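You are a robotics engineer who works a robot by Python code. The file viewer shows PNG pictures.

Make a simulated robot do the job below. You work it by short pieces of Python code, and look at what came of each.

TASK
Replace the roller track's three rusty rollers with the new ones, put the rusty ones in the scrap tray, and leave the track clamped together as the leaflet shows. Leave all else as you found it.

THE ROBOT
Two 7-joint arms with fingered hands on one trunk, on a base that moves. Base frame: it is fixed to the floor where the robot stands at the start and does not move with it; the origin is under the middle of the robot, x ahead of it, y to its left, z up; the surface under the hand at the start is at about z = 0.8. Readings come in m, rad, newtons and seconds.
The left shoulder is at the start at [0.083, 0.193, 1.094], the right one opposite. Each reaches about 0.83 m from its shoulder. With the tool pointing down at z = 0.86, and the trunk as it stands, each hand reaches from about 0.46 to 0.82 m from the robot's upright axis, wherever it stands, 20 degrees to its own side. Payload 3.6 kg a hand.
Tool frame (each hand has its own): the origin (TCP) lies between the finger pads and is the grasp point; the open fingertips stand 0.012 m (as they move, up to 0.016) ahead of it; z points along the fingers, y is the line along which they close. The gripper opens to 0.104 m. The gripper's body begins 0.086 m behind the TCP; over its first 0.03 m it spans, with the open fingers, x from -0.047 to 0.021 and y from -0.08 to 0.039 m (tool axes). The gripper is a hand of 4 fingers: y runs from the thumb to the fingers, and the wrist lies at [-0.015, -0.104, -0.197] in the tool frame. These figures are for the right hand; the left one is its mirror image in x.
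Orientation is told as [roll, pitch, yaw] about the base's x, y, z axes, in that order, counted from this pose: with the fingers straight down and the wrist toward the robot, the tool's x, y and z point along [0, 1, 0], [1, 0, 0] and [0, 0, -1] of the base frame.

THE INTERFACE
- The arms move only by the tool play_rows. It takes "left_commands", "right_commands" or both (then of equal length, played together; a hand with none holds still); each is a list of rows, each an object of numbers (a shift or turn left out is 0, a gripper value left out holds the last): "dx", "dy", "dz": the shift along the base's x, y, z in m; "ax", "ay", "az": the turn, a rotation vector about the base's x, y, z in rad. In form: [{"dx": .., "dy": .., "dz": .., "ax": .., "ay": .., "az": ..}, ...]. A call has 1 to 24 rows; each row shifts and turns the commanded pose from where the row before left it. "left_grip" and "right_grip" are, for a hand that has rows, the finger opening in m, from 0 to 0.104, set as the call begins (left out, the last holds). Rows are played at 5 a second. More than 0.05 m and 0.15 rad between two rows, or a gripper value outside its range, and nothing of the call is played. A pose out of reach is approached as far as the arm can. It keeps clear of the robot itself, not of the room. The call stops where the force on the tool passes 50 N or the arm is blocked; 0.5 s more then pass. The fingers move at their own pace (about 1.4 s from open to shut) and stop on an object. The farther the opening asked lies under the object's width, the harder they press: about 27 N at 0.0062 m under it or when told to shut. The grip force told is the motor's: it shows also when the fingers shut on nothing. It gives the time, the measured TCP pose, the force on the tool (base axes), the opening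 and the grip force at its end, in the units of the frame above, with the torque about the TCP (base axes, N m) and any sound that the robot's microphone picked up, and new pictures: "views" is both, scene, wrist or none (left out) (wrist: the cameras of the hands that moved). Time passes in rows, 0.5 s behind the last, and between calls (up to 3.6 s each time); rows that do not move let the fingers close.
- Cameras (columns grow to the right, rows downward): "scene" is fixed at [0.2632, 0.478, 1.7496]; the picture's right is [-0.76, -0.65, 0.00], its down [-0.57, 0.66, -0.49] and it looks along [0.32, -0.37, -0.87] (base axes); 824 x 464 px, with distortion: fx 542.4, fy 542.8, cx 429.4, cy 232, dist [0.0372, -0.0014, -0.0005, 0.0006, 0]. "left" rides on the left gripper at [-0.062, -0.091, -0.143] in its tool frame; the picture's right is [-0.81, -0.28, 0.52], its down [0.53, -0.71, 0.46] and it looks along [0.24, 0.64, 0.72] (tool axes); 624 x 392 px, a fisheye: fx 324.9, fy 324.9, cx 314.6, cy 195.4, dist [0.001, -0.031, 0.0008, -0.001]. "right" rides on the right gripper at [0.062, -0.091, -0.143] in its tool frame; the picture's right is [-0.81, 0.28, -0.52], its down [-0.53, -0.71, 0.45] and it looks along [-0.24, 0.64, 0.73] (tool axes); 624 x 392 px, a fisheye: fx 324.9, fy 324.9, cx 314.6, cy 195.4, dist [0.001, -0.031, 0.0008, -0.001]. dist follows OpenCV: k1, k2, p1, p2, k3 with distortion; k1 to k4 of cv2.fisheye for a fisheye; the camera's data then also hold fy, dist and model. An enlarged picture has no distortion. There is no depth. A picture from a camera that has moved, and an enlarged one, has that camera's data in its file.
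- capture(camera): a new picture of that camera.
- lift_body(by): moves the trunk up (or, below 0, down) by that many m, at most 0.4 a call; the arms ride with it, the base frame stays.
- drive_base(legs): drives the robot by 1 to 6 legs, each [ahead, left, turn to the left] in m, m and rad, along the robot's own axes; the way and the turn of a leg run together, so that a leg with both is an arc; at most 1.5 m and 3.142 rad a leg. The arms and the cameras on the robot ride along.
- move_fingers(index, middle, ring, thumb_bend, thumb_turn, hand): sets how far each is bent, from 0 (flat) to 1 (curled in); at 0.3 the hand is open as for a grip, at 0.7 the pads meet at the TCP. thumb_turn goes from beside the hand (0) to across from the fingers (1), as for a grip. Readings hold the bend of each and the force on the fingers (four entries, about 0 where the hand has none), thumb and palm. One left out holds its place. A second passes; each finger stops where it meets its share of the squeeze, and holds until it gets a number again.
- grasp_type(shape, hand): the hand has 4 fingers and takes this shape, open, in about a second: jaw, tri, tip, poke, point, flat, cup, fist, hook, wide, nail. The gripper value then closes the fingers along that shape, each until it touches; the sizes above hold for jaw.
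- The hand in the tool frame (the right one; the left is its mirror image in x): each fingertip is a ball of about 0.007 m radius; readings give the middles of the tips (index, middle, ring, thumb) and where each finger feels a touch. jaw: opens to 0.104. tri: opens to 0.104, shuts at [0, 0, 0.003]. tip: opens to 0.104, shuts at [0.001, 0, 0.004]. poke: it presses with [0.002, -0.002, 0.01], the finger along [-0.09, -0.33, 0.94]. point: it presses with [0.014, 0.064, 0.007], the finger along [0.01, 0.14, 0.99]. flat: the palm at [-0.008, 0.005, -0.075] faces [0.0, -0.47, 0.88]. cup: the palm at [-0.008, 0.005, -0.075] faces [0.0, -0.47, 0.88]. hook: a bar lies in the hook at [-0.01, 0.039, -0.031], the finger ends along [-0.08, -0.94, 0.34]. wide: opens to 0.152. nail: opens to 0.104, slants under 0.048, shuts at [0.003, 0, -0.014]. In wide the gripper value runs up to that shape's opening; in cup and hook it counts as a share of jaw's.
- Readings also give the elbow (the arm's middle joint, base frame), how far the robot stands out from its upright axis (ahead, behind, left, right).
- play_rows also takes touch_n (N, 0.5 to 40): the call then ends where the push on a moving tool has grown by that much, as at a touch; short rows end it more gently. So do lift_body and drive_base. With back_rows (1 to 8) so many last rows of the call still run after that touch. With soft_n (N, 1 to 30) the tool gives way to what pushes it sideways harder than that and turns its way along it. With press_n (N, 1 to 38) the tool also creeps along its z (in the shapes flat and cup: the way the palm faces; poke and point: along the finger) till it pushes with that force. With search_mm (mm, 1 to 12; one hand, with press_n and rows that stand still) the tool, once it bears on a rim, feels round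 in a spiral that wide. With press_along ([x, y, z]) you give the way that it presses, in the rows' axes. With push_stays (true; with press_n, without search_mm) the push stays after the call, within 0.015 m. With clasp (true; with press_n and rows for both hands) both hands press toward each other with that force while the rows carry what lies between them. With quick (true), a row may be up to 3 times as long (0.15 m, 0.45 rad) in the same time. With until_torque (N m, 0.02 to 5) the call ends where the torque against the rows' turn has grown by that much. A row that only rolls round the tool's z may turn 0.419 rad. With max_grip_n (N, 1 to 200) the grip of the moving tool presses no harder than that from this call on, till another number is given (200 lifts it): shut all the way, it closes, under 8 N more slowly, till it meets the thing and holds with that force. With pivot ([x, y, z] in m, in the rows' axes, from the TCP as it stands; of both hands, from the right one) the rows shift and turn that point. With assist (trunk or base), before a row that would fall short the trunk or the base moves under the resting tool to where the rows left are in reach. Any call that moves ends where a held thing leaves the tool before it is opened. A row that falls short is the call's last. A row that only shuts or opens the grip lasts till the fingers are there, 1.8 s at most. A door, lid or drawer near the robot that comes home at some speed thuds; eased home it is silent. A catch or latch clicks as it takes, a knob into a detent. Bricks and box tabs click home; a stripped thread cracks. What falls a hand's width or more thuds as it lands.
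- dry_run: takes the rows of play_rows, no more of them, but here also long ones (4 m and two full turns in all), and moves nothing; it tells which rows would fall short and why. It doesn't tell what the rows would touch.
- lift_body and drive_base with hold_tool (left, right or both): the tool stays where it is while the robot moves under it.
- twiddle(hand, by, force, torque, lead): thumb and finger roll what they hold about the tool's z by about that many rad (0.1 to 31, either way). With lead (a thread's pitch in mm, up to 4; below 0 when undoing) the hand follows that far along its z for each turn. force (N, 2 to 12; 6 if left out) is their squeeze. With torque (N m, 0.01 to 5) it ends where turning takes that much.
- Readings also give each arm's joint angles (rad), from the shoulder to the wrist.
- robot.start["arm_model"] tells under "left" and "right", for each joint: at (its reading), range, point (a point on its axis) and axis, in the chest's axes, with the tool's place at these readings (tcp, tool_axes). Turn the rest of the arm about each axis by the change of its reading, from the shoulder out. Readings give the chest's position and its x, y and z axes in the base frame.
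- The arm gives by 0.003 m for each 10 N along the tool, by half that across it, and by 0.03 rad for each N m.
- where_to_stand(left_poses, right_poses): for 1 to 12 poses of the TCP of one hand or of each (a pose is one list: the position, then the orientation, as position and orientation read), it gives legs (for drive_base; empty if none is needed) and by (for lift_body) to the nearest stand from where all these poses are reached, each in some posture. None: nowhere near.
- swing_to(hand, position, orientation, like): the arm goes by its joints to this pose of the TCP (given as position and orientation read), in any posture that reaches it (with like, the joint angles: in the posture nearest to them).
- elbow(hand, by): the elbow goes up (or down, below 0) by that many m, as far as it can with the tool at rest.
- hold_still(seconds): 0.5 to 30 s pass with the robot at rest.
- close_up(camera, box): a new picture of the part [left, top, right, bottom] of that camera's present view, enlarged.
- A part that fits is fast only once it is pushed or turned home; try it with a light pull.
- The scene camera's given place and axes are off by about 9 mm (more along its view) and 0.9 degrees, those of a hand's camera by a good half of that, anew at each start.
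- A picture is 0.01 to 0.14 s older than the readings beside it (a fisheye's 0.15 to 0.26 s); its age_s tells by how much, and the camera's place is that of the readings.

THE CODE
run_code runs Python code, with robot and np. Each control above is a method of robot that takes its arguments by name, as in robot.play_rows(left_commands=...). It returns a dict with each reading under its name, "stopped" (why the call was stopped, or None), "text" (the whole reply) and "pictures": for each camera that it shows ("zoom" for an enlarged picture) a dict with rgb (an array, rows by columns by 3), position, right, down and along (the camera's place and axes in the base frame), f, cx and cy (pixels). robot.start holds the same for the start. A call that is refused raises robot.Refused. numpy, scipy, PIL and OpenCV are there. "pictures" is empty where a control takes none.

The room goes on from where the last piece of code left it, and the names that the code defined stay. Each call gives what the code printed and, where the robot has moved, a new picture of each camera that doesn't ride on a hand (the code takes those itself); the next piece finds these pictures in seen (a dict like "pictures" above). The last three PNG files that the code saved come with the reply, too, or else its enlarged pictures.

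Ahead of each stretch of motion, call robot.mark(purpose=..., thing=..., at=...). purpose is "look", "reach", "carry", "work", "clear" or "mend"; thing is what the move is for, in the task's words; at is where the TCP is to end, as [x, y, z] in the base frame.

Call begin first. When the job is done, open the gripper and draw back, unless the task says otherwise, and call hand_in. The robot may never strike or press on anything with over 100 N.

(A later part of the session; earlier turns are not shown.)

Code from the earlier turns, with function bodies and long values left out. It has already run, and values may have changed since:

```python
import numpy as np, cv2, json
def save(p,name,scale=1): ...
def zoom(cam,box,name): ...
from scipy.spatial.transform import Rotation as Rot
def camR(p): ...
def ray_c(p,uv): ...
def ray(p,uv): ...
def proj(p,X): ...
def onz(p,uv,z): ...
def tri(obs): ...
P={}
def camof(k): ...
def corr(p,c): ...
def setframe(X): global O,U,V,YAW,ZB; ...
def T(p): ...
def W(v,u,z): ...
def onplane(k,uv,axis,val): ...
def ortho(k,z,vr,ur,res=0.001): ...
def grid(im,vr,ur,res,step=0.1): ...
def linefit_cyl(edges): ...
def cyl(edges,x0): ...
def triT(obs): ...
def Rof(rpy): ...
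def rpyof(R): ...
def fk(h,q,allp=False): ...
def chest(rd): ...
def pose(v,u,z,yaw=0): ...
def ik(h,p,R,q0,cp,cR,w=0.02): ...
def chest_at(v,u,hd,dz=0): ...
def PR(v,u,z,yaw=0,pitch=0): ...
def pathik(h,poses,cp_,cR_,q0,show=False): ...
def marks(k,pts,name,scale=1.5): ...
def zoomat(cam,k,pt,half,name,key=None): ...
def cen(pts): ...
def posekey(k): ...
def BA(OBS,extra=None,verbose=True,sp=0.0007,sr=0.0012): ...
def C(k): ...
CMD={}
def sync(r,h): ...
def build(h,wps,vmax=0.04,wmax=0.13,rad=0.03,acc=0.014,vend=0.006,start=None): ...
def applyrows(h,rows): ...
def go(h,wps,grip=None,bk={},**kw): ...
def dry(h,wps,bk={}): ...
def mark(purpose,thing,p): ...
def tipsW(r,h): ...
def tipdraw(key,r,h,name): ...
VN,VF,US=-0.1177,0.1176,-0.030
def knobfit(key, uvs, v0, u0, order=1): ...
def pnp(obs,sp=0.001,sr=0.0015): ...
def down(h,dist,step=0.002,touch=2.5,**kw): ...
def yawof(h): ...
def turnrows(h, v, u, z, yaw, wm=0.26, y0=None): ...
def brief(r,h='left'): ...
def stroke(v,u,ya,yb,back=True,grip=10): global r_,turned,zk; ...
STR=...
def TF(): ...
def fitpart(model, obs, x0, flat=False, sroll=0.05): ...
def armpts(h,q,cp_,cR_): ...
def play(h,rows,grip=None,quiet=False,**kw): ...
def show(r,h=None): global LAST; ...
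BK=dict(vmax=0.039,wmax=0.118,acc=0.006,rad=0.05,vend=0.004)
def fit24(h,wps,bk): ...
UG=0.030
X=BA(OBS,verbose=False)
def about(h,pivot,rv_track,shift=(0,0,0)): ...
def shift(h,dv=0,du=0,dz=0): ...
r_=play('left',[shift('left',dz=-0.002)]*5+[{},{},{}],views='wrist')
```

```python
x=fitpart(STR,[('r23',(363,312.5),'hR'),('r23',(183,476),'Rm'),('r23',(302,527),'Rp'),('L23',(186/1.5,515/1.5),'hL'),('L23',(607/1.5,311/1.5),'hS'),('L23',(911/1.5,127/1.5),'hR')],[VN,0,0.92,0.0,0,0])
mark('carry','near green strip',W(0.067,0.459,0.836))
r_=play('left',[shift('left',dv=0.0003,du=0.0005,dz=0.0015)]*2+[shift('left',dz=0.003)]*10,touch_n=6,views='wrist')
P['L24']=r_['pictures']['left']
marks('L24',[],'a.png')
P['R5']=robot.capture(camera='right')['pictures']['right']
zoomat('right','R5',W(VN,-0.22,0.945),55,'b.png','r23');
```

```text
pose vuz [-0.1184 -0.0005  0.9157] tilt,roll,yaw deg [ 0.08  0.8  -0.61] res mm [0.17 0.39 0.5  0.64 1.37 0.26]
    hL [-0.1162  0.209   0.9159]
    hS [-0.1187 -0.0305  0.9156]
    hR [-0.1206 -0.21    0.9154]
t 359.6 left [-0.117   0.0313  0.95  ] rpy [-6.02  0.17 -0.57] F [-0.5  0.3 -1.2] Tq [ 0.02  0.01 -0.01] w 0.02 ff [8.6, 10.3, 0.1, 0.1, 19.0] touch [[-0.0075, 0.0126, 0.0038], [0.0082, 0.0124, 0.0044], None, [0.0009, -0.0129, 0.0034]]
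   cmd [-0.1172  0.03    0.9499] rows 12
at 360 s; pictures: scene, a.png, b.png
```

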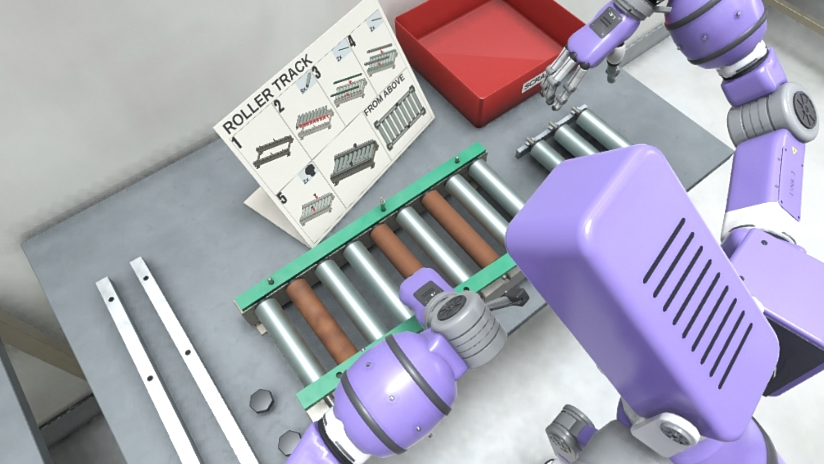

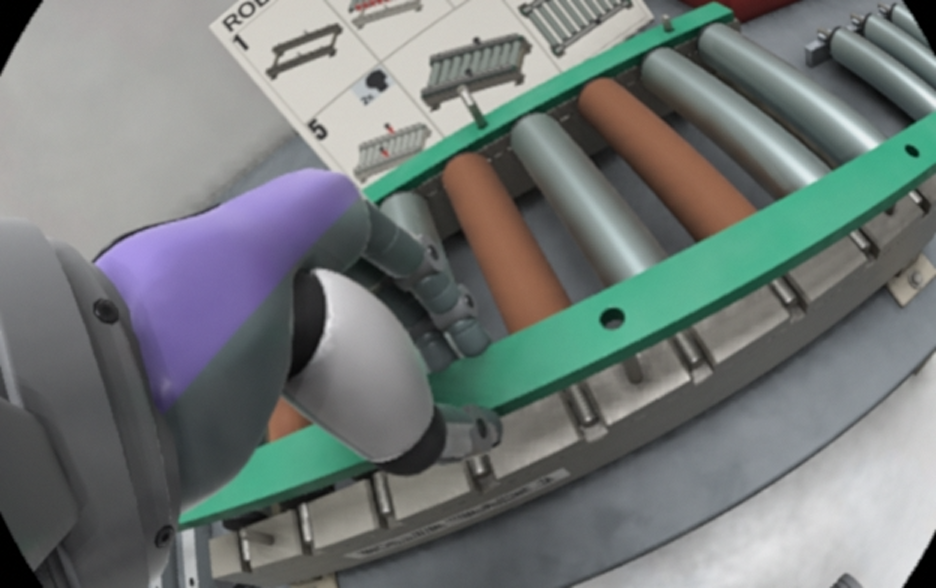

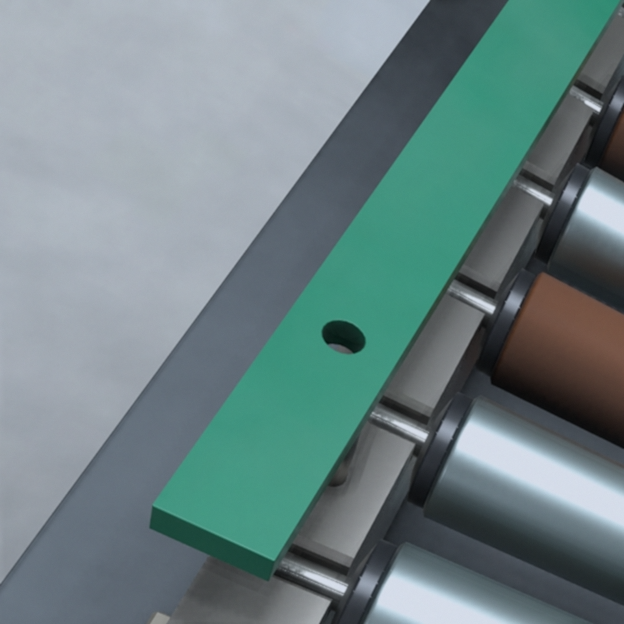

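```python
zoomat('scene','S3',W(VN,0.235,0.955),32,'a.png','s21')
zoomat('left','L24',W(VN,-0.02,0.945),50,'b.png','l38')
zoomat('left','L24',W(VN,-0.2,0.94),30,'c.png','l39');
```

```text
at 360 s; pictures: a.png, b.png, c.png
```

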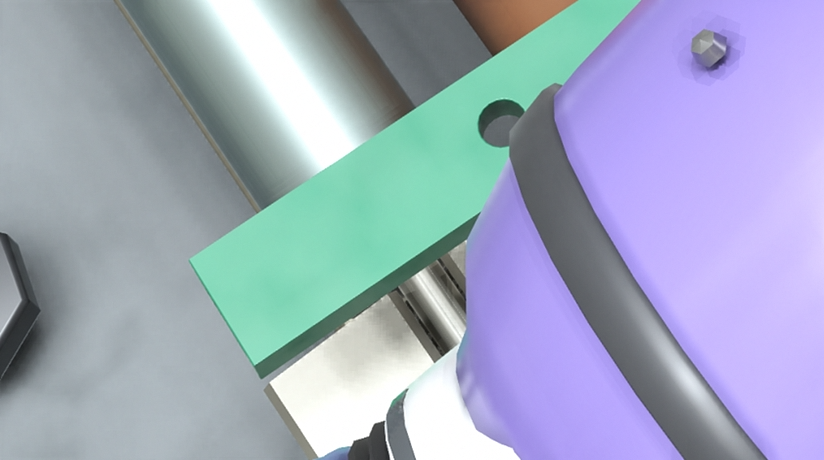

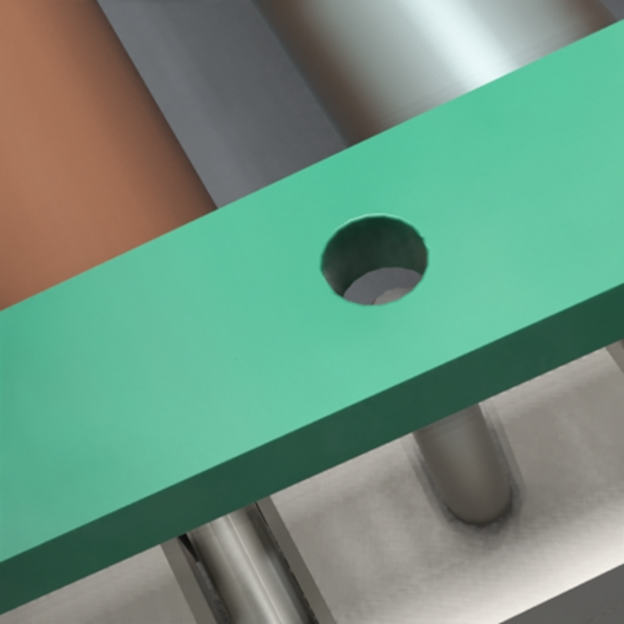

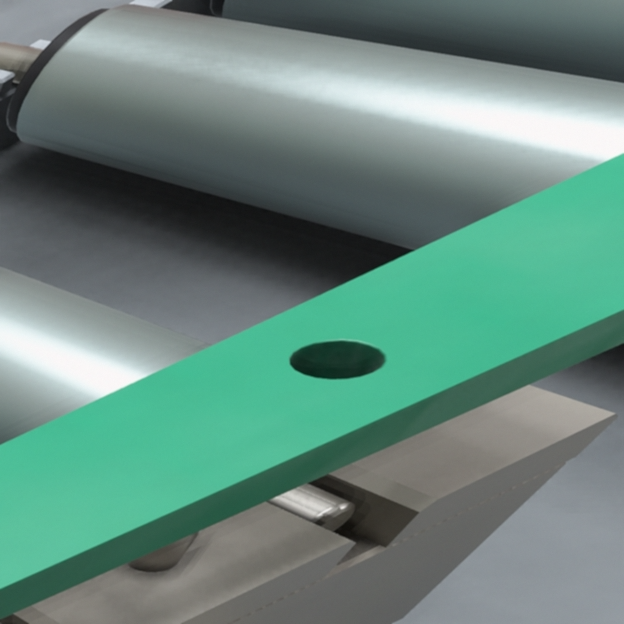

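```python
x=fitpart(STR,[('r23',(343.5,337),'hR'),('r23',(153,506),'Rm'),('r23',(272,561),'Rp'),('l39',(337.5,359.5),'hR'),('l38',(374.5,259.5),'hS'),('s21',(502,123),'hL'),('s21',(189,260),'Lp'),('s21',(255,366),'Lm')],[VN,0,0.945,0.0,0,0])
def partW(x): return O+TF()@x[:3], TF()@Rot.from_euler('xyz',x[3:]).as_matrix()
def grab(h,x):
    pp,pR=partW(x); p,R=CMD[h]; return (pR.T@(p-pp),pR.T@R)
def hold(G,v,u,z,yaw=0,tilt=0,roll=0):
    pp,pR=partW(np.r_[v,u,z,np.radians([tilt,roll,yaw])]); return (pp+pR@G[0],pR@G[1])
G=grab('left',x); print(G[0])
def barpose(R_,S_):
    a,b=T(X[R_]),T(X[S_]); d=(b-a)[:2]; d/=np.linalg.norm(d); c=b[:2]+d*0.030
    return c[0],c[1],(a[2]+b[2])/2,np.degrees(np.arctan2(-d[0],d[1]))
PB1=barpose('b1R','b1S'); PB2=barpose('b2R','b2S'); print(PB1,PB2)
def carrypath(G,v0,PB,ztop,near=True):
    return [hold(G,v0,0,0.985),hold(G,-0.03 if near else 0.05,0.2,0.985,20 if near else 14),hold(G,0.04,0.36,0.972,53),hold(G,PB[0],PB[1],0.915,PB[3]),hold(G,PB[0],PB[1],ztop,PB[3])]
wps=carrypath(G,VN,PB1,PB1[2]+0.0097+0.014)
print(robot.dry_run(left_commands=build('left',wps,vmax=0.05,wmax=0.15,acc=0.05,vend=0.05))['text'],T(wps[-1][0]),np.degrees(rpyof(wps[-1][1])))
```

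```text
pose vuz [-0.1177  0.0006  0.9481] tilt,roll,yaw deg [ 3.76  1.27 -1.44] res mm [0.28 0.29 0.77 0.76 1.2  0.13 0.15 0.13]
    hL [-0.1121  0.2095  0.9618]
    hS [-0.1185 -0.0294  0.9461]
    hR [-0.1232 -0.2084  0.9344]
[-0.0003  0.0295 -0.0001]
(np.float64(0.09667195572784305), np.float64(0.45817713543556676), np.float64(0.8248205735191985), np.float64(88.18079496571941)) (np.float64(0.09816198351575664), np.float64(0.38843975149154), np.float64(0.8248577815142679), np.float64(89.1067385977633))
every row is in reach
left fingertips at the last pose, as now bent (base frame): [[0.735, 0.641, 0.846], [0.72, 0.644, 0.843], [0.686, 0.629, 0.908], [0.719, 0.609, 0.845]] [0.0672 0.4588 0.8484] [-9.7847 -1.1977 78.6416]
at 360 s; pictures: scene
```

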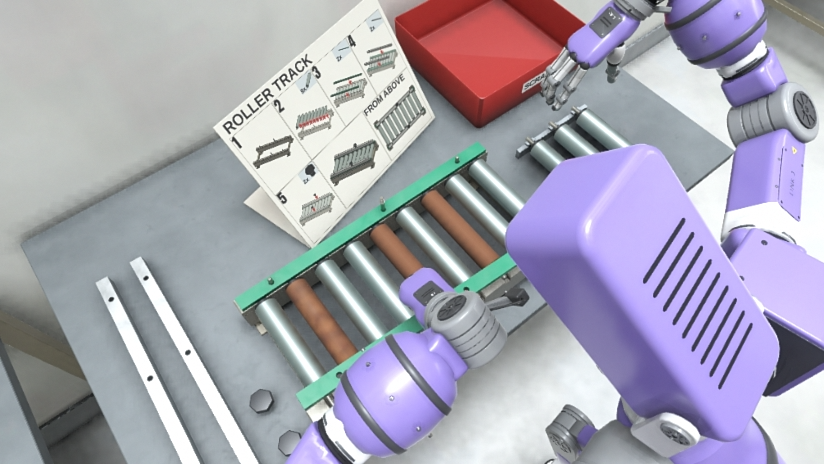

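```python
r_=go('left',wps,bk=fit24('left',wps,BK),views='wrist')
P['L25']=r_['pictures']['left']; marks('L25',[],'a.png')
zoomat('scene','S3',W(0.33,0.45,0.84),32,'b.png','s21')
zoomat('left','L25',W(0.12,0.457,0.845),50,'c.png','l38');
```

```text
t 364.8 left [0.067  0.4597 0.8474] rpy [-9.97 -0.86 88.98] F [ 0.3  0.6 -1.4] Tq [ 0.    0.   -0.01] w 0.0198 ff [9.0, 9.0, 0.1, 0.0, 18.0] touch [[-0.0084, 0.0135, 0.004], [0.0082, 0.0129, 0.0051], None, [0.0009, -0.0128, 0.0027]]
   cmd [0.0672 0.4588 0.8484] rows 24
at 365 s; pictures: scene, a.png, b.png, c.png
```

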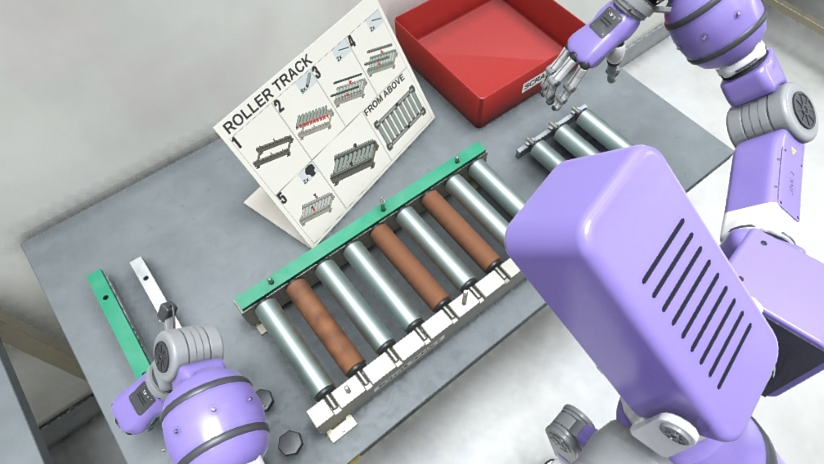

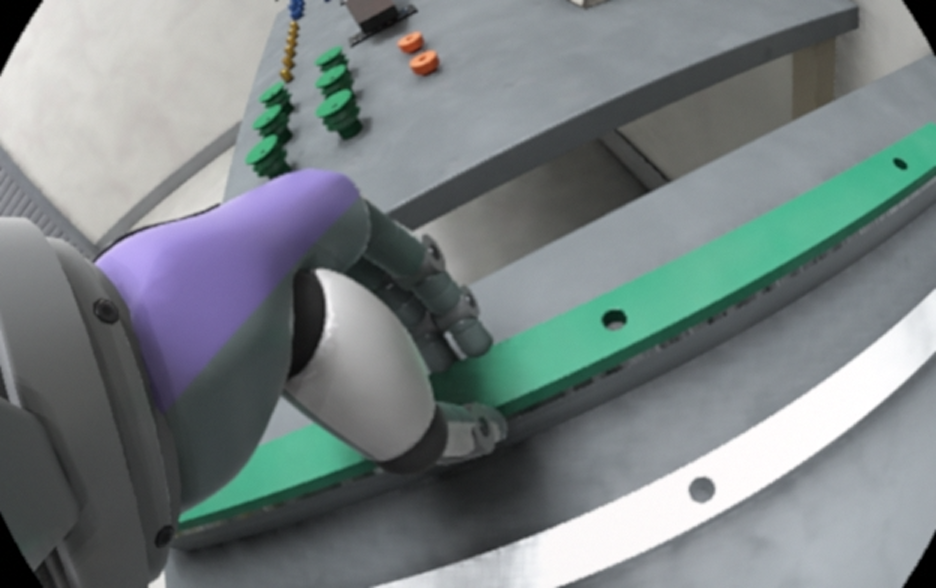

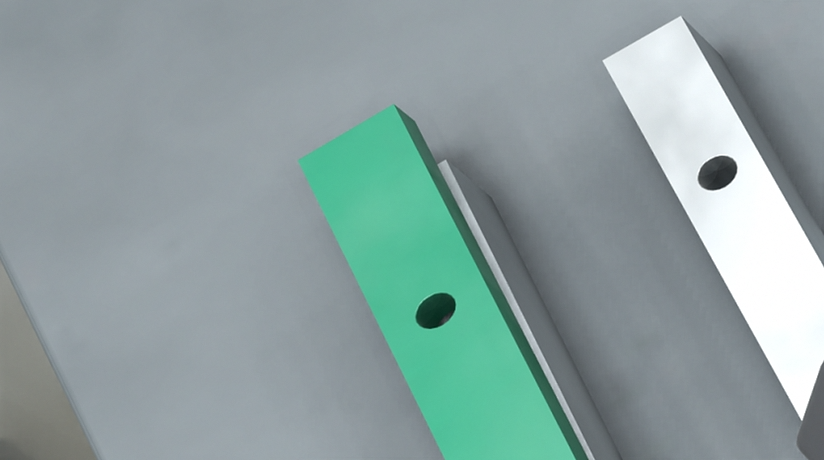

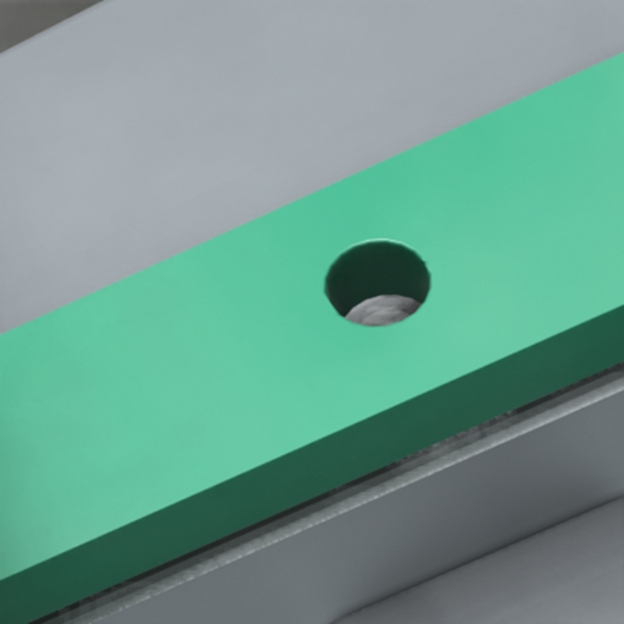

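```python
x=fitpart(STR,[('s21',(435.5,310.5),'hR'),('s21',(298,161),'Rp'),('s21',(395,104),'Rm'),('l38',(377.5,282),'hS'),('L25',(900/1.5,164/1.5),'hR')],[0.097,0.458,0.845,0.0,0,np.pi/2])
assert abs(x[1]-PB1[1])<0.004 and abs(np.degrees(x[5])-PB1[3])<2
r_=down('left',0.018,0.002,3.0)
pS1=T(CMD['left'][0])
mark('clear','near green strip',W(pS1[0],pS1[1],0.9))
r_=play('left',[{}],grip=0.036)
P['L26']=robot.capture(camera='left')['pictures']['left']; marks('L26',[],'a.png')
zoomat('scene','S3',W(0.33,0.45,0.84),32,'b.png','s22');
```

```text
pose vuz [0.0986 0.4574 0.8438] tilt,roll,yaw deg [ 2.27  1.   89.41] res mm [0.22 0.13 0.05 0.13 0.36]
    hL [-0.1107  0.4597  0.8521]
    hS [0.1286 0.4571 0.8427]
    hR [0.3079 0.4551 0.8356]
t 367.0 left [0.067  0.4612 0.8355] rpy [-9.97 -0.97 88.98] F [0.4 0.5 0.4] Tq [ 0.04 -0.02  0.06] w 0.0198 ff [9.4, 9.2, 0.0, 0.0, 18.2] touch [[-0.0084, 0.0134, 0.0044], [0.0084, 0.0128, 0.0038], None, [0.0006, -0.013, 0.003]]
   STOP: stopped in row 9 (left hand): the force on the tool changed by as much as was asked; the commanded pose now li
   cmd [0.0672 0.4588 0.8355] rows 9
t 368.4 left [0.0658 0.459  0.8348] rpy [-9.85 -0.86 88.98] F [ 0.1 -0.   0.3] Tq [-0.   -0.05 -0.03] w 0.0371 ff [0.0, 0.0, 0.0, 0.1, 0.1] touch None
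   cmd [0.0672 0.4588 0.8355] rows 1
at 368 s; pictures: scene, a.png, b.png
```

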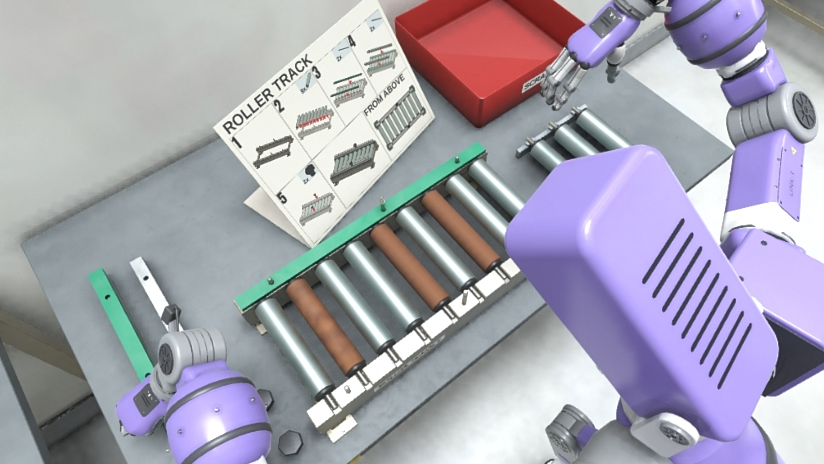

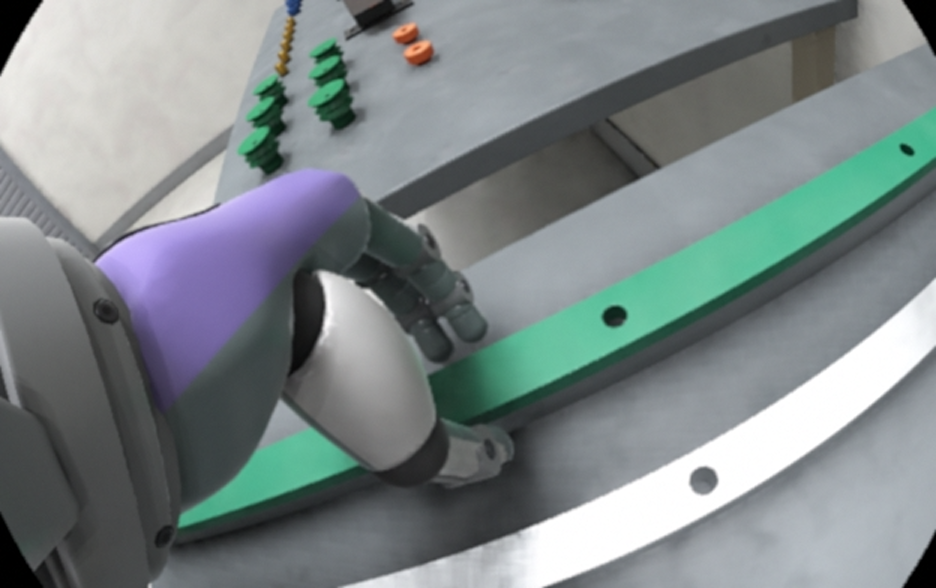

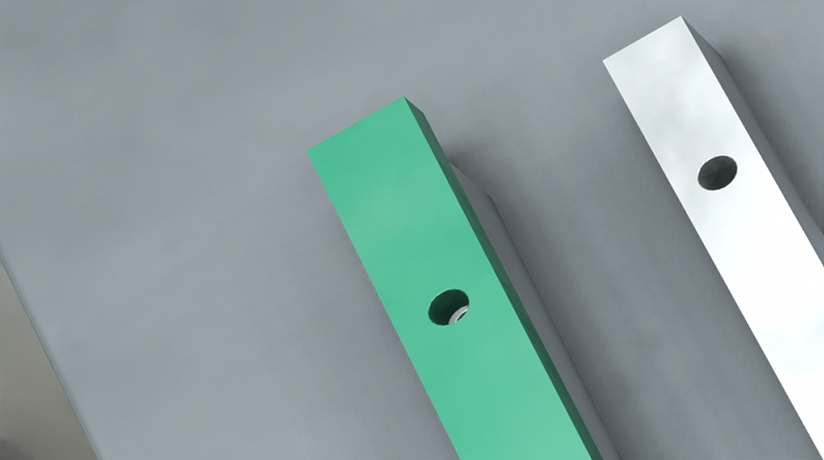

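```python
UG=0.0235; VF=0.1178; VN=-0.1178
mark('reach','far green strip',W(VF,UG,0.893))
p,R=CMD['left']
wps=[(p+[0,0,0.06],R),PR(0.09,0.33,0.975,55),PR(VF,UG,0.975,0),PR(VF,UG,0.905,0)]
r_=go('left',wps,bk=dict(vmax=0.045,wmax=0.145,acc=0.012,rad=0.045,vend=0.004),grip=0.034)
r_=down('left',0.012,0.003,4.0)
P['S4']=robot.capture(camera='scene')['pictures']['scene']
zoomat('scene','S4',W(0.128,0.425,0.83),34,'a.png','s23')
if not r_['stopped']:
    r_=play('left',[{}],grip=0.0,max_grip_n=23)
zoomat('left',None,W(VF,UG-0.01,0.89),70,'b.png','l37');
```

```text
t 372.1 left [0.1172 0.023  0.904 ] rpy [-0.34  0.23 -0.17] F [ 0.3  0.3 -0.2] Tq [-0.01 -0.    0.  ] w 0.0329 ff [0.0, 0.1, 0.0, 0.0, 0.0] touch None
   cmd [0.1178 0.0235 0.905 ] rows 17
t 373.3 left [0.1193 0.0236 0.8928] rpy [-0.34  0.23 -0.17] F [ 0.4  0.5 -0.3] Tq [-0.01  0.03 -0.04] w 0.0329 ff [0.0, 0.0, 0.0, 0.1, 0.5] touch [None, None, None, [-0.0053, -0.0254, 0.0083]]
   cmd [0.1178 0.0235 0.893 ] rows 4
t 374.4 left [0.1194 0.0232 0.8925] rpy [-0.34  0.23 -0.17] F [0.5 0.4 0.4] Tq [-0.01 -0.02 -0.03] w 0.022 ff [8.7, 9.9, 0.1, 0.0, 17.9] touch [[-0.0076, 0.0134, 0.0035], [0.0083, 0.0138, 0.004], None, [-0.0007, -0.0127, 0.0035]]
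   cmd [0.1178 0.0235 0.893 ] rows 1
at 374 s; pictures: scene, a.png, b.png
```

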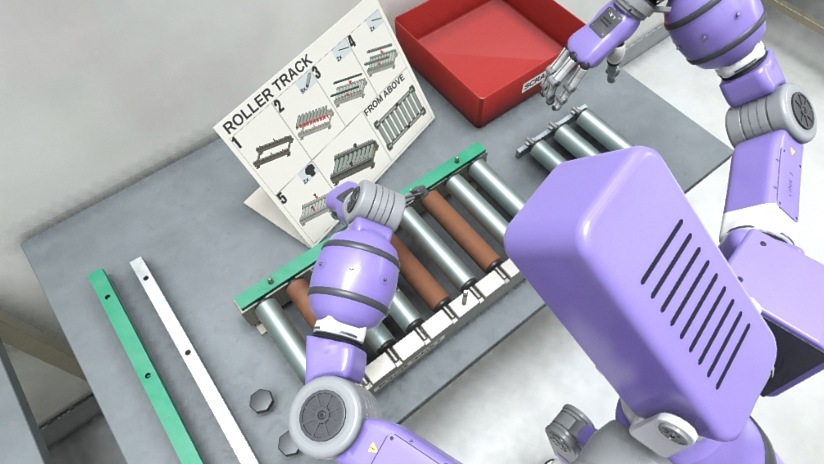

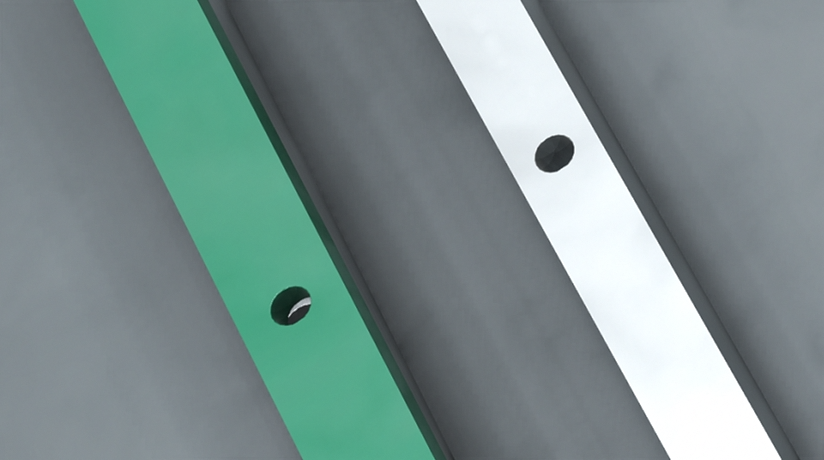

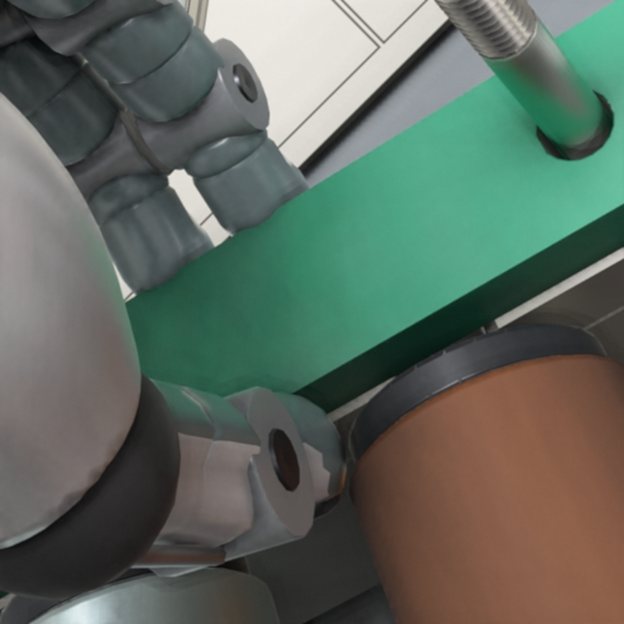

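```python
xS1=fitpart(STR,[('s22',(449,307),'hR'),('s22',(307,152),'Rp'),('s22',(404,96),'Rm'),('s23',(291,305.5),'hS')],[0.097,0.458,0.8345,0.0,0,np.pi/2],flat=0.001)
mark('carry','far green strip',W(0.075,0.389,0.836))
w1=about('left',(VF,UG,0.889),(-5.5,0,0),(0,0,0.005)); w2=(w1[0]+[0,0,0.007],w1[1])
r_=go('left',[w1,w2],bk=dict(vmax=0.004,wmax=0.03,acc=0.002,vend=0.003,rad=0.002),touch_n=6)
zoomat('scene','S4',W(VF,0.235,0.9),30,'a.png','s24')
zoomat('scene','S4',W(VF,-0.235,0.9),30,'b.png','s25');
```

```text
pose vuz [0.0981 0.4564 0.8345] tilt,roll,yaw deg [-0.    0.   88.94] res mm [0.06 0.18 0.16 0.03]
    hL [-0.1113  0.4603  0.8345]
    hS [0.1281 0.4558 0.8345]
    hR [0.3076 0.4525 0.8345]
t 376.1 left [0.1188 0.0247 0.9037] rpy [-5.44  0.23 -0.57] F [-0.1 -0.5 -1.2] Tq [ 0.06 -0.02 -0.02] w 0.0193 ff [9.6, 11.7, 0.0, 0.0, 21.1] touch [[-0.0083, 0.0135, 0.0041], [0.0102, 0.0126, 0.0041], None, [0.0009, -0.0138, 0.0035]]
   cmd [0.1178 0.0239 0.905 ] rows 6
at 376 s; pictures: scene, a.png, b.png
```

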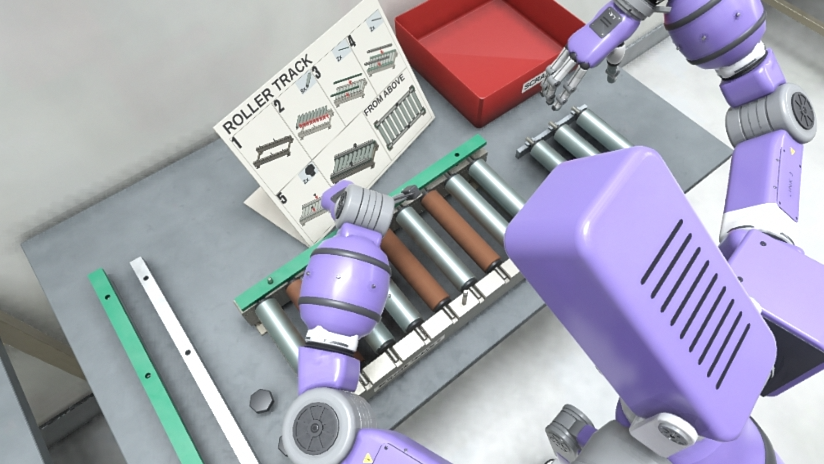

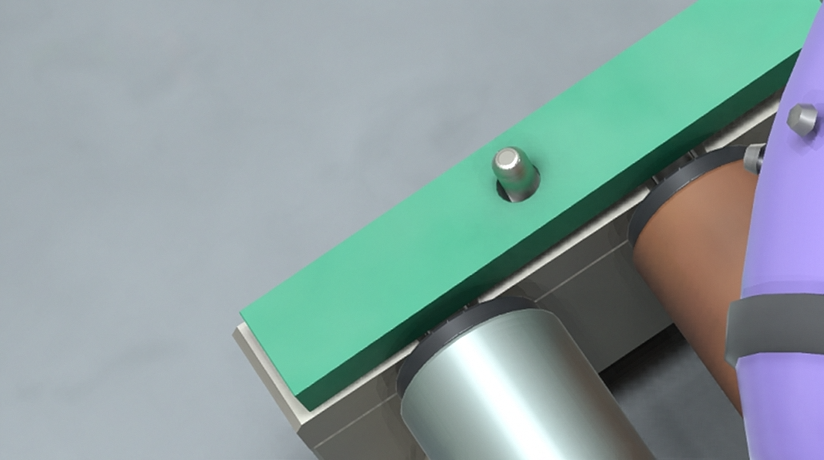

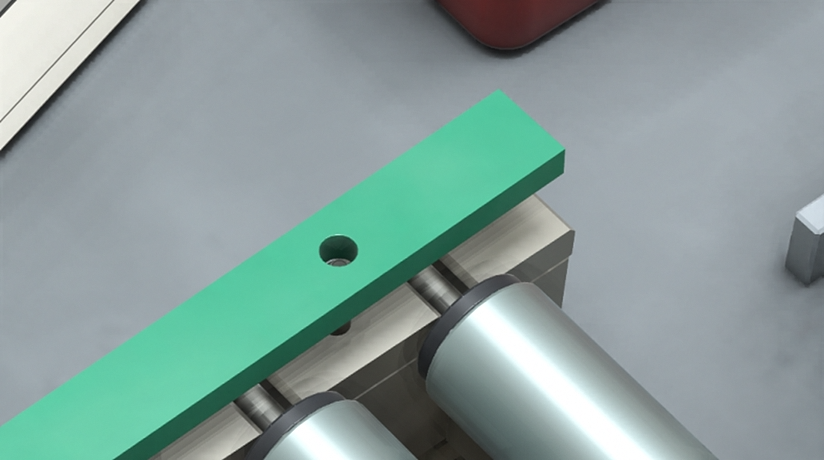

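```python
w1=about('left',(VF,UG,0.901),(3.3,0,0.2),(0.0,0.0003,0.014)); w2=(w1[0]+[0,0,0.010],w1[1])
r_=go('left',[w1,w2],bk=dict(vmax=0.004,wmax=0.03,acc=0.002,vend=0.003,rad=0.002),touch_n=4)
zoomat('scene','S4',W(VF,0.235,0.92),30,'a.png','s24')
zoomat('scene','S4',W(VF,-0.235,0.92),30,'b.png','s25');
```

```text
t 377.9 left [0.1188 0.0243 0.9281] rpy [-2.52  0.17 -0.23] F [-0.2 -2.2 -2.2] Tq [ 0.03 -0.01  0.  ] w 0.0196 ff [10.5, 11.4, 0.1, 0.0, 21.8] touch [[-0.0084, 0.0129, 0.0041], [0.01, 0.0128, 0.0046], None, [0.0018, -0.013, 0.0026]]
   cmd [0.1178 0.024  0.929 ] rows 7
at 378 s; pictures: scene, a.png, b.png
```

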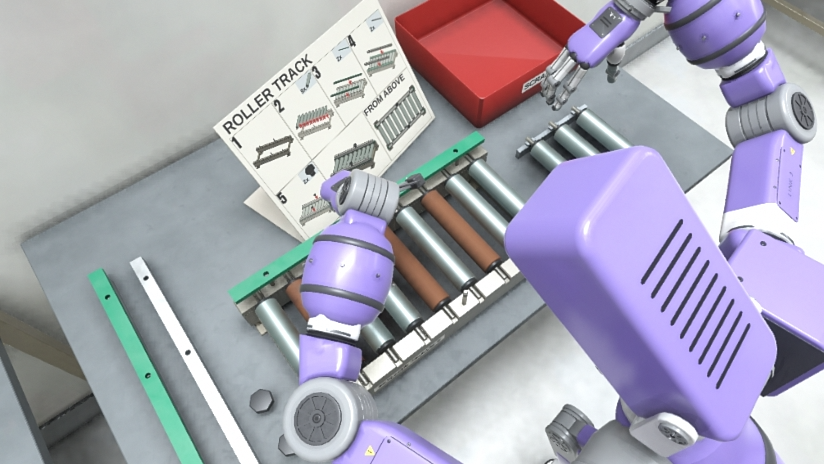

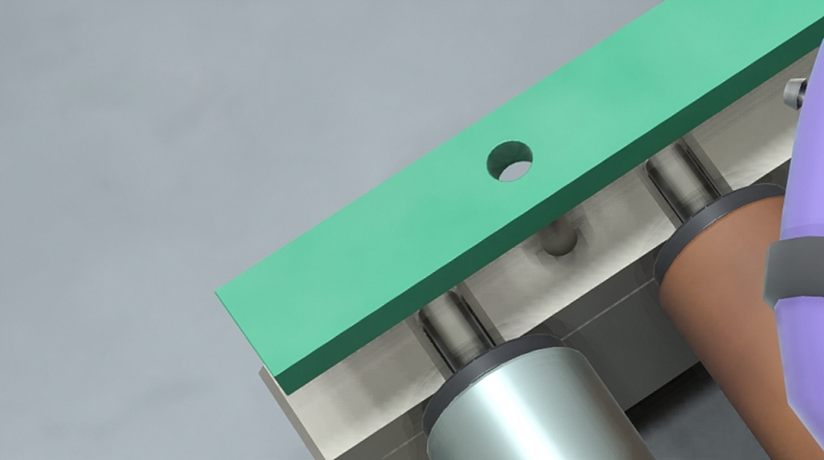

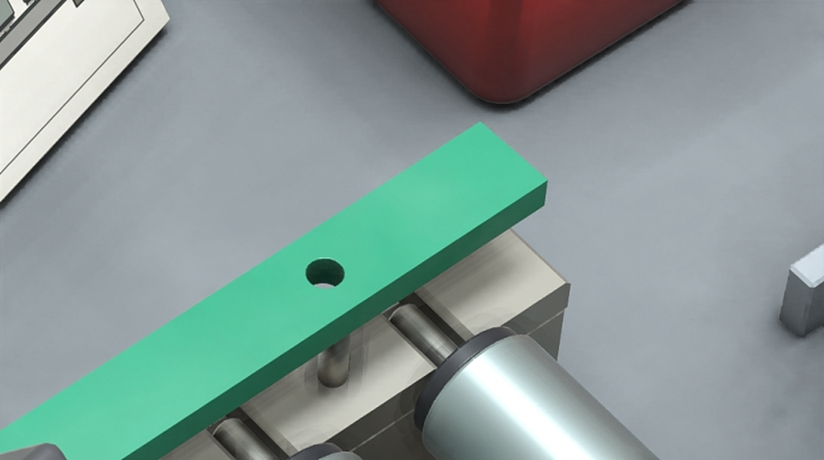

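```python
r_=play('left',[shift('left',du=-0.001,dz=0.002)]+[shift('left',dz=0.004)]*5,touch_n=4,views='wrist')
P['L27']=r_['pictures']['left']
zoomat('scene','S4',W(VF,0.235,0.945),30,'a.png','s24')
zoomat('scene','S4',W(VF,-0.235,0.945),30,'b.png','s25')
zoomat('left','L27',W(VF,-0.02,0.945),50,'c.png','l38');
```

```text
t 379.6 left [0.1168 0.0239 0.9505] rpy [-2.52  0.17 -0.23] F [-0.6  0.3 -1.9] Tq [ 0.03  0.02 -0.01] w 0.0196 ff [10.6, 11.9, 0.0, 0.1, 22.5] touch [[-0.0083, 0.0131, 0.0039], [0.01, 0.013, 0.0043], None, [0.0016, -0.0131, 0.0033]]
   cmd [0.1178 0.023  0.951 ] rows 6
at 380 s; pictures: scene, a.png, b.png, c.png
```

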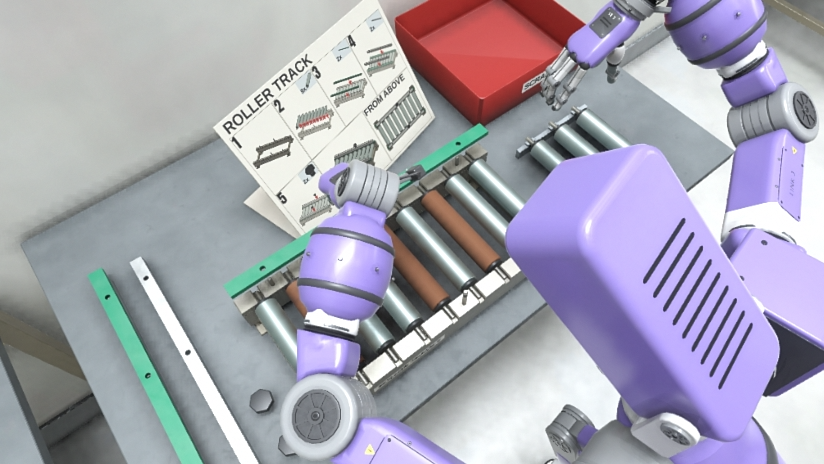

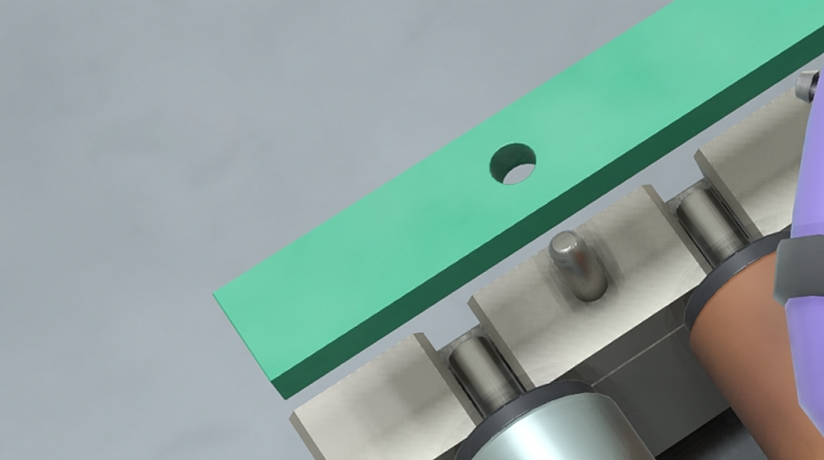

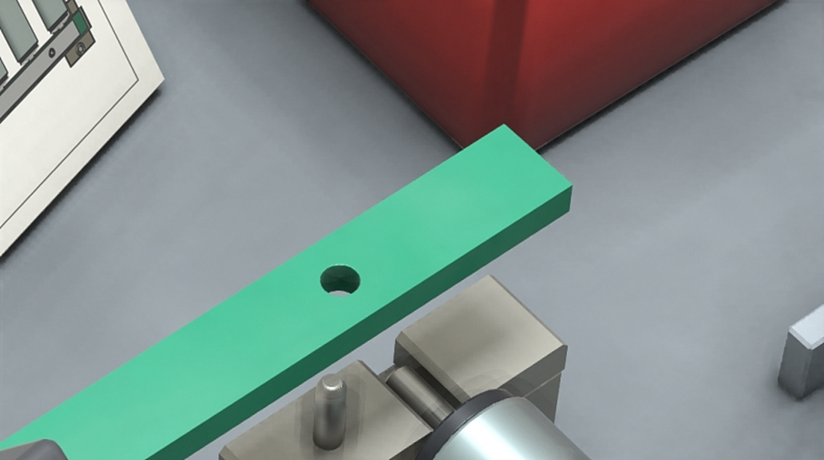

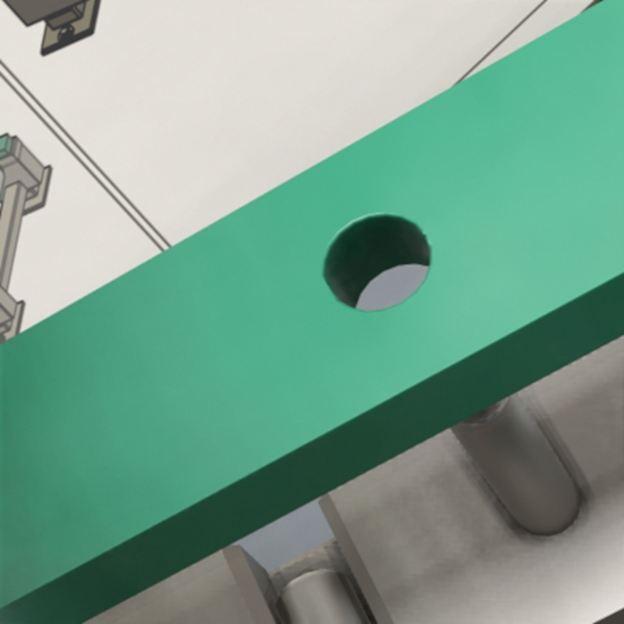

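```python
x=fitpart(STR,[('s25',(340.5,280),'hR'),('s25',(504,124),'Rp'),('s25',(573,185),'Rm'),('l38',(377.5,262),'hS'),('s24',(513,163.5),'hL'),('s24',(213,294),'Lp'),('s24',(272,381),'Lm')],[VF,0,0.95,0.0,0,0])
G=grab('left',x); print(G[0])
assert abs(np.degrees(x[3]))<3
wps=carrypath(G,VF,PB2,PB2[2]+0.0097+0.014,near=False)
d=robot.dry_run(left_commands=build('left',wps,vmax=0.05,wmax=0.15,acc=0.05,vend=0.05))['text']; print(d)
assert 'every row' in d
r_=go('left',wps,bk=fit24('left',wps,BK),views='wrist')
P['L28']=r_['pictures']['left']; marks('L28',[],'a.png')
zoomat('scene','S3',W(0.33,0.40,0.84),32,'b.png','s21');
```

```text
pose vuz [0.1154 0.001  0.9504] tilt,roll,yaw deg [0.3  1.46 0.15] res mm [0.19 0.05 0.08 0.92 0.32 0.15 0.38]
    hL [0.1148 0.2105 0.9515]
    hS [ 0.1154 -0.029   0.9502]
    hR [ 0.1159 -0.2085  0.9493]
[0.0025 0.0219 0.0006]
every row is in reach
left fingertips at the last pose, as now bent (base frame): [[0.731, 0.573, 0.846], [0.713, 0.577, 0.845], [0.69, 0.559, 0.913], [0.715, 0.541, 0.845]]
t 384.9 left [0.0759 0.3915 0.849 ] rpy [-2.52 -0.97 88.87] F [ 0.4  0.3 -1.5] Tq [-0.03 -0.01 -0.03] w 0.0189 ff [9.6, 12.7, 0.1, 0.1, 22.2] touch [[-0.0083, 0.0127, 0.0026], [0.0082, 0.012, 0.0043], None, [0.0, -0.0144, 0.003]]
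   cmd [0.0763 0.3913 0.8491] rows 24
at 385 s; pictures: scene, a.png, b.png
```

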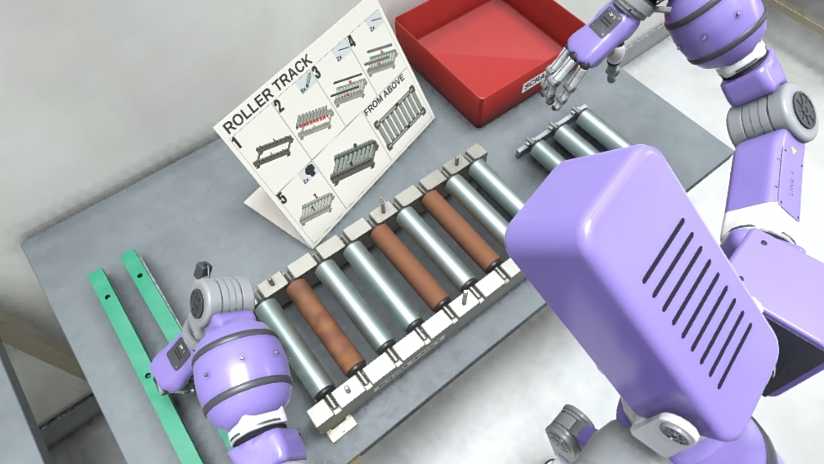

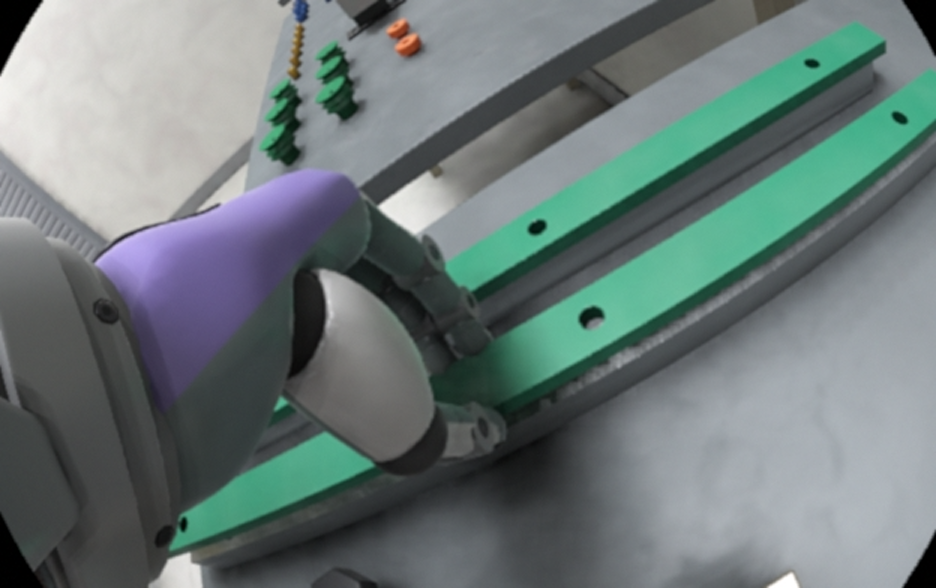

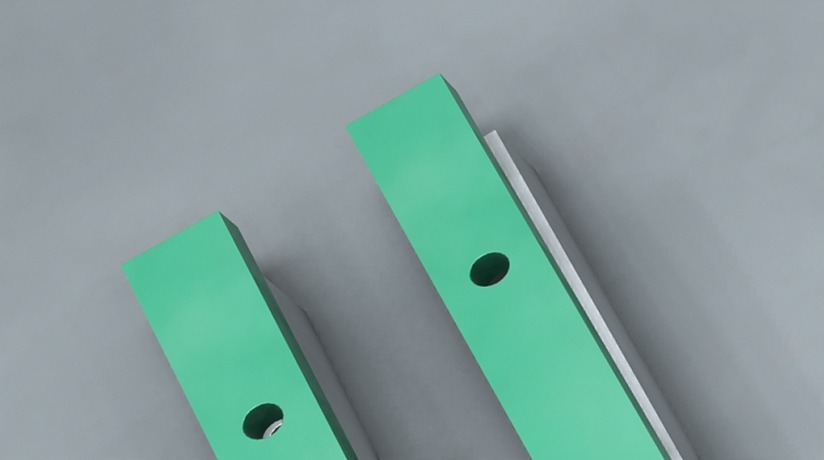

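```python
x=fitpart(STR,[('s21',(489.5,269),'hR'),('s21',(345,127),'Rp'),('s21',(440,73),'Rm'),('L28',(592/1.5,317.5/1.5),'hS'),('L28',(900/1.5,118/1.5),'hR'),('L28',(183/1.5,524/1.5),'hL')],[0.097,0.39,0.845,0.0,0,np.pi/2])
assert abs(x[1]-PB2[1])<0.005 and abs(np.degrees(x[5])-PB2[3])<2
r_=down('left',0.02,0.002,3.0)
pS2=T(CMD['left'][0])
mark('clear','far green strip',W(-0.1,0.5,1.0))
r_=play('left',[{}],grip=0.036)
cp,cR=chest(r_); b0=np.array(r_['robot x, y, heading']); cp=cp-[b0[0],b0[1],0]; print(T([b0[0],b0[1],0]),cp)
qR3=r_['right_joint angles']
for (v,u,hd,dz) in [(-0.45,-0.2,10.9,0),(-0.41,-0.2,10.9,0),(-0.41,-0.25,10.9,0),(-0.38,-0.22,10.9,0),(-0.41,-0.15,10.9,0),(-0.42,-0.2,20,0)]:
    c_=chest_at(v,u,hd,dz)
    print((v,u,hd,dz),'| rollers',pathik('right',[(0,-0.12,0.98,90),(0,-0.12,0.88,90),(0,0.18,0.97,90),(0,0.18,0.88,90)],*c_,qR3),
      '| rack',pathik('right',[(-0.02,-0.4,0.97,90),(-0.02,-0.4,0.835,90),(-0.02,-0.54,0.835,90)],*c_,qR3),
      '| tray',pathik('right',[(0.1,-0.45,0.97,45),(0.29,-0.515,0.96,0),(0.29,-0.515,0.83,0),(0.35,-0.515,0.83,0),(0.41,-0.515,0.96,0,-12),(0.41,-0.515,0.83,0,-12)],*c_,qR3))
```

```text
pose vuz [0.0993 0.3895 0.8481] tilt,roll,yaw deg [ 2.46 -0.57 89.94] res mm [0.19 0.14 0.14 0.03 0.43 0.03]
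    hL [-0.11    0.3897  0.8571]
    hS [0.1293 0.3895 0.8468]
    hR [0.3086 0.3894 0.8391]
t 387.4 left [0.076  0.392  0.8351] rpy [-2.58 -0.97 88.93] F [ 0.3  0.2 -0.4] Tq [-0.   -0.03  0.02] w 0.0193 ff [10.3, 12.5, 0.0, 0.0, 22.8] touch [[-0.0088, 0.0123, 0.0029], [0.0102, 0.0112, 0.0043], None, [0.0019, -0.0142, 0.003]]
   STOP: stopped in row 10 (left hand): the force on the tool changed by as much as was asked; the commanded pose now l
   cmd [0.0763 0.3913 0.8351] rows 10
t 388.8 left [0.076  0.3918 0.8348] rpy [-2.64 -1.09 88.87] F [0.  0.1 0.1] Tq [-0.01  0.02 -0.02] w 0.0361 ff [0.1, 0.0, 0.0, 0.0, 0.1] touch None
   cmd [0.0763 0.3913 0.8351] rows 1
[-0.5175 -0.0755  0.    ] [0.0652 0.0029 1.1069]
(-0.45, -0.2, 10.9, 0) | rollers 0.57 0.53 0.08 0.10 | rack 0.46 0.46 0.60 | tray 0.68 0.75 0.99 X1/0.16 X25/0.00 X43/0.00
(-0.41, -0.2, 10.9, 0) | rollers 0.42 0.38 0.12 0.14 | rack 0.32 0.31 0.61 | tray 0.52 0.73 1.00 0.86 0.66 0.57
(-0.41, -0.25, 10.9, 0) | rollers 0.52 0.48 X71/0.00 X62/0.00 | rack 0.25 0.25 0.50 | tray 0.44 0.71 0.95 0.97 0.80 0.72
(-0.38, -0.22, 10.9, 0) | rollers 0.35 0.32 0.06 0.07 | rack 0.18 0.18 0.49 | tray 0.38 0.71 0.98 0.97 0.95 0.95
(-0.41, -0.15, 10.9, 0) | rollers 0.35 0.31 0.30 0.32 | rack 0.41 0.41 0.58 | tray 0.63 0.75 1.03 0.68 0.37 X2/0.16
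(-0.42, -0.2, 20, 0) | rollers 0.33 0.29 0.35 0.37 | rack 0.30 0.29 0.54 | tray 0.50 0.76 1.08 0.94 0.77 0.69
at 389 s; pictures: scene
```

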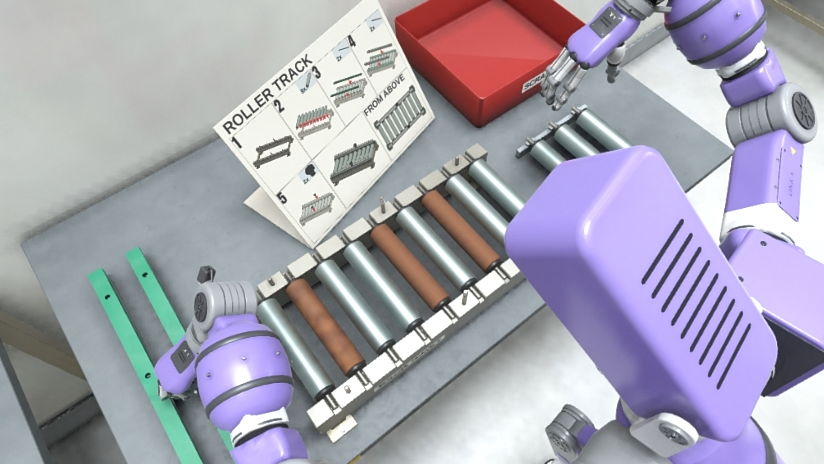

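```python
tc=np.array([-0.1177,0,0.9125])
for n,uv,u in [('idx tip',(436,463),-0.0085),('idx DIP',(485,455),-0.0165),('idx DIP far rim',(520,455),-0.0165),('idx PIP',(551,367),-0.0175),('idx PIP rim',(590,367),-0.0175),('thumb tip',(187,280),0),('thumb IP',(152,186),-0.009),('thumb IP rim',(113,180),-0.009),('nail',(440,516),-0.0085)]:
    q=onplane('r19',uv,'u',u)-tc; print(n,'y %.4f up %.4f'%(q[0],q[2]))
print(np.round(np.degrees(rpyof(CMD['right'][1])),1))
zoomat('scene','S4',W(VF,-0.09,0.88),38,'a.png','s26')
zoomat('scene','S4',W(VN,0.0,0.88),38,'b.png','s27')
zoomat('scene','S4',W(VF,0.18,0.88),30,'c.png','s28');
```

```text
idx tip y 0.0256 up -0.0039
idx DIP y 0.0337 up 0.0090
idx DIP far rim y 0.0397 up 0.0131
idx PIP y 0.0381 up 0.0339
idx PIP rim y 0.0445 up 0.0383
thumb tip y -0.0302 up -0.0031
thumb IP y -0.0393 up 0.0164
thumb IP rim y -0.0460 up 0.0131
nail y 0.0304 up -0.0144
[ 0.   0.  69.1]
at 389 s; pictures: a.png, b.png, c.png
```

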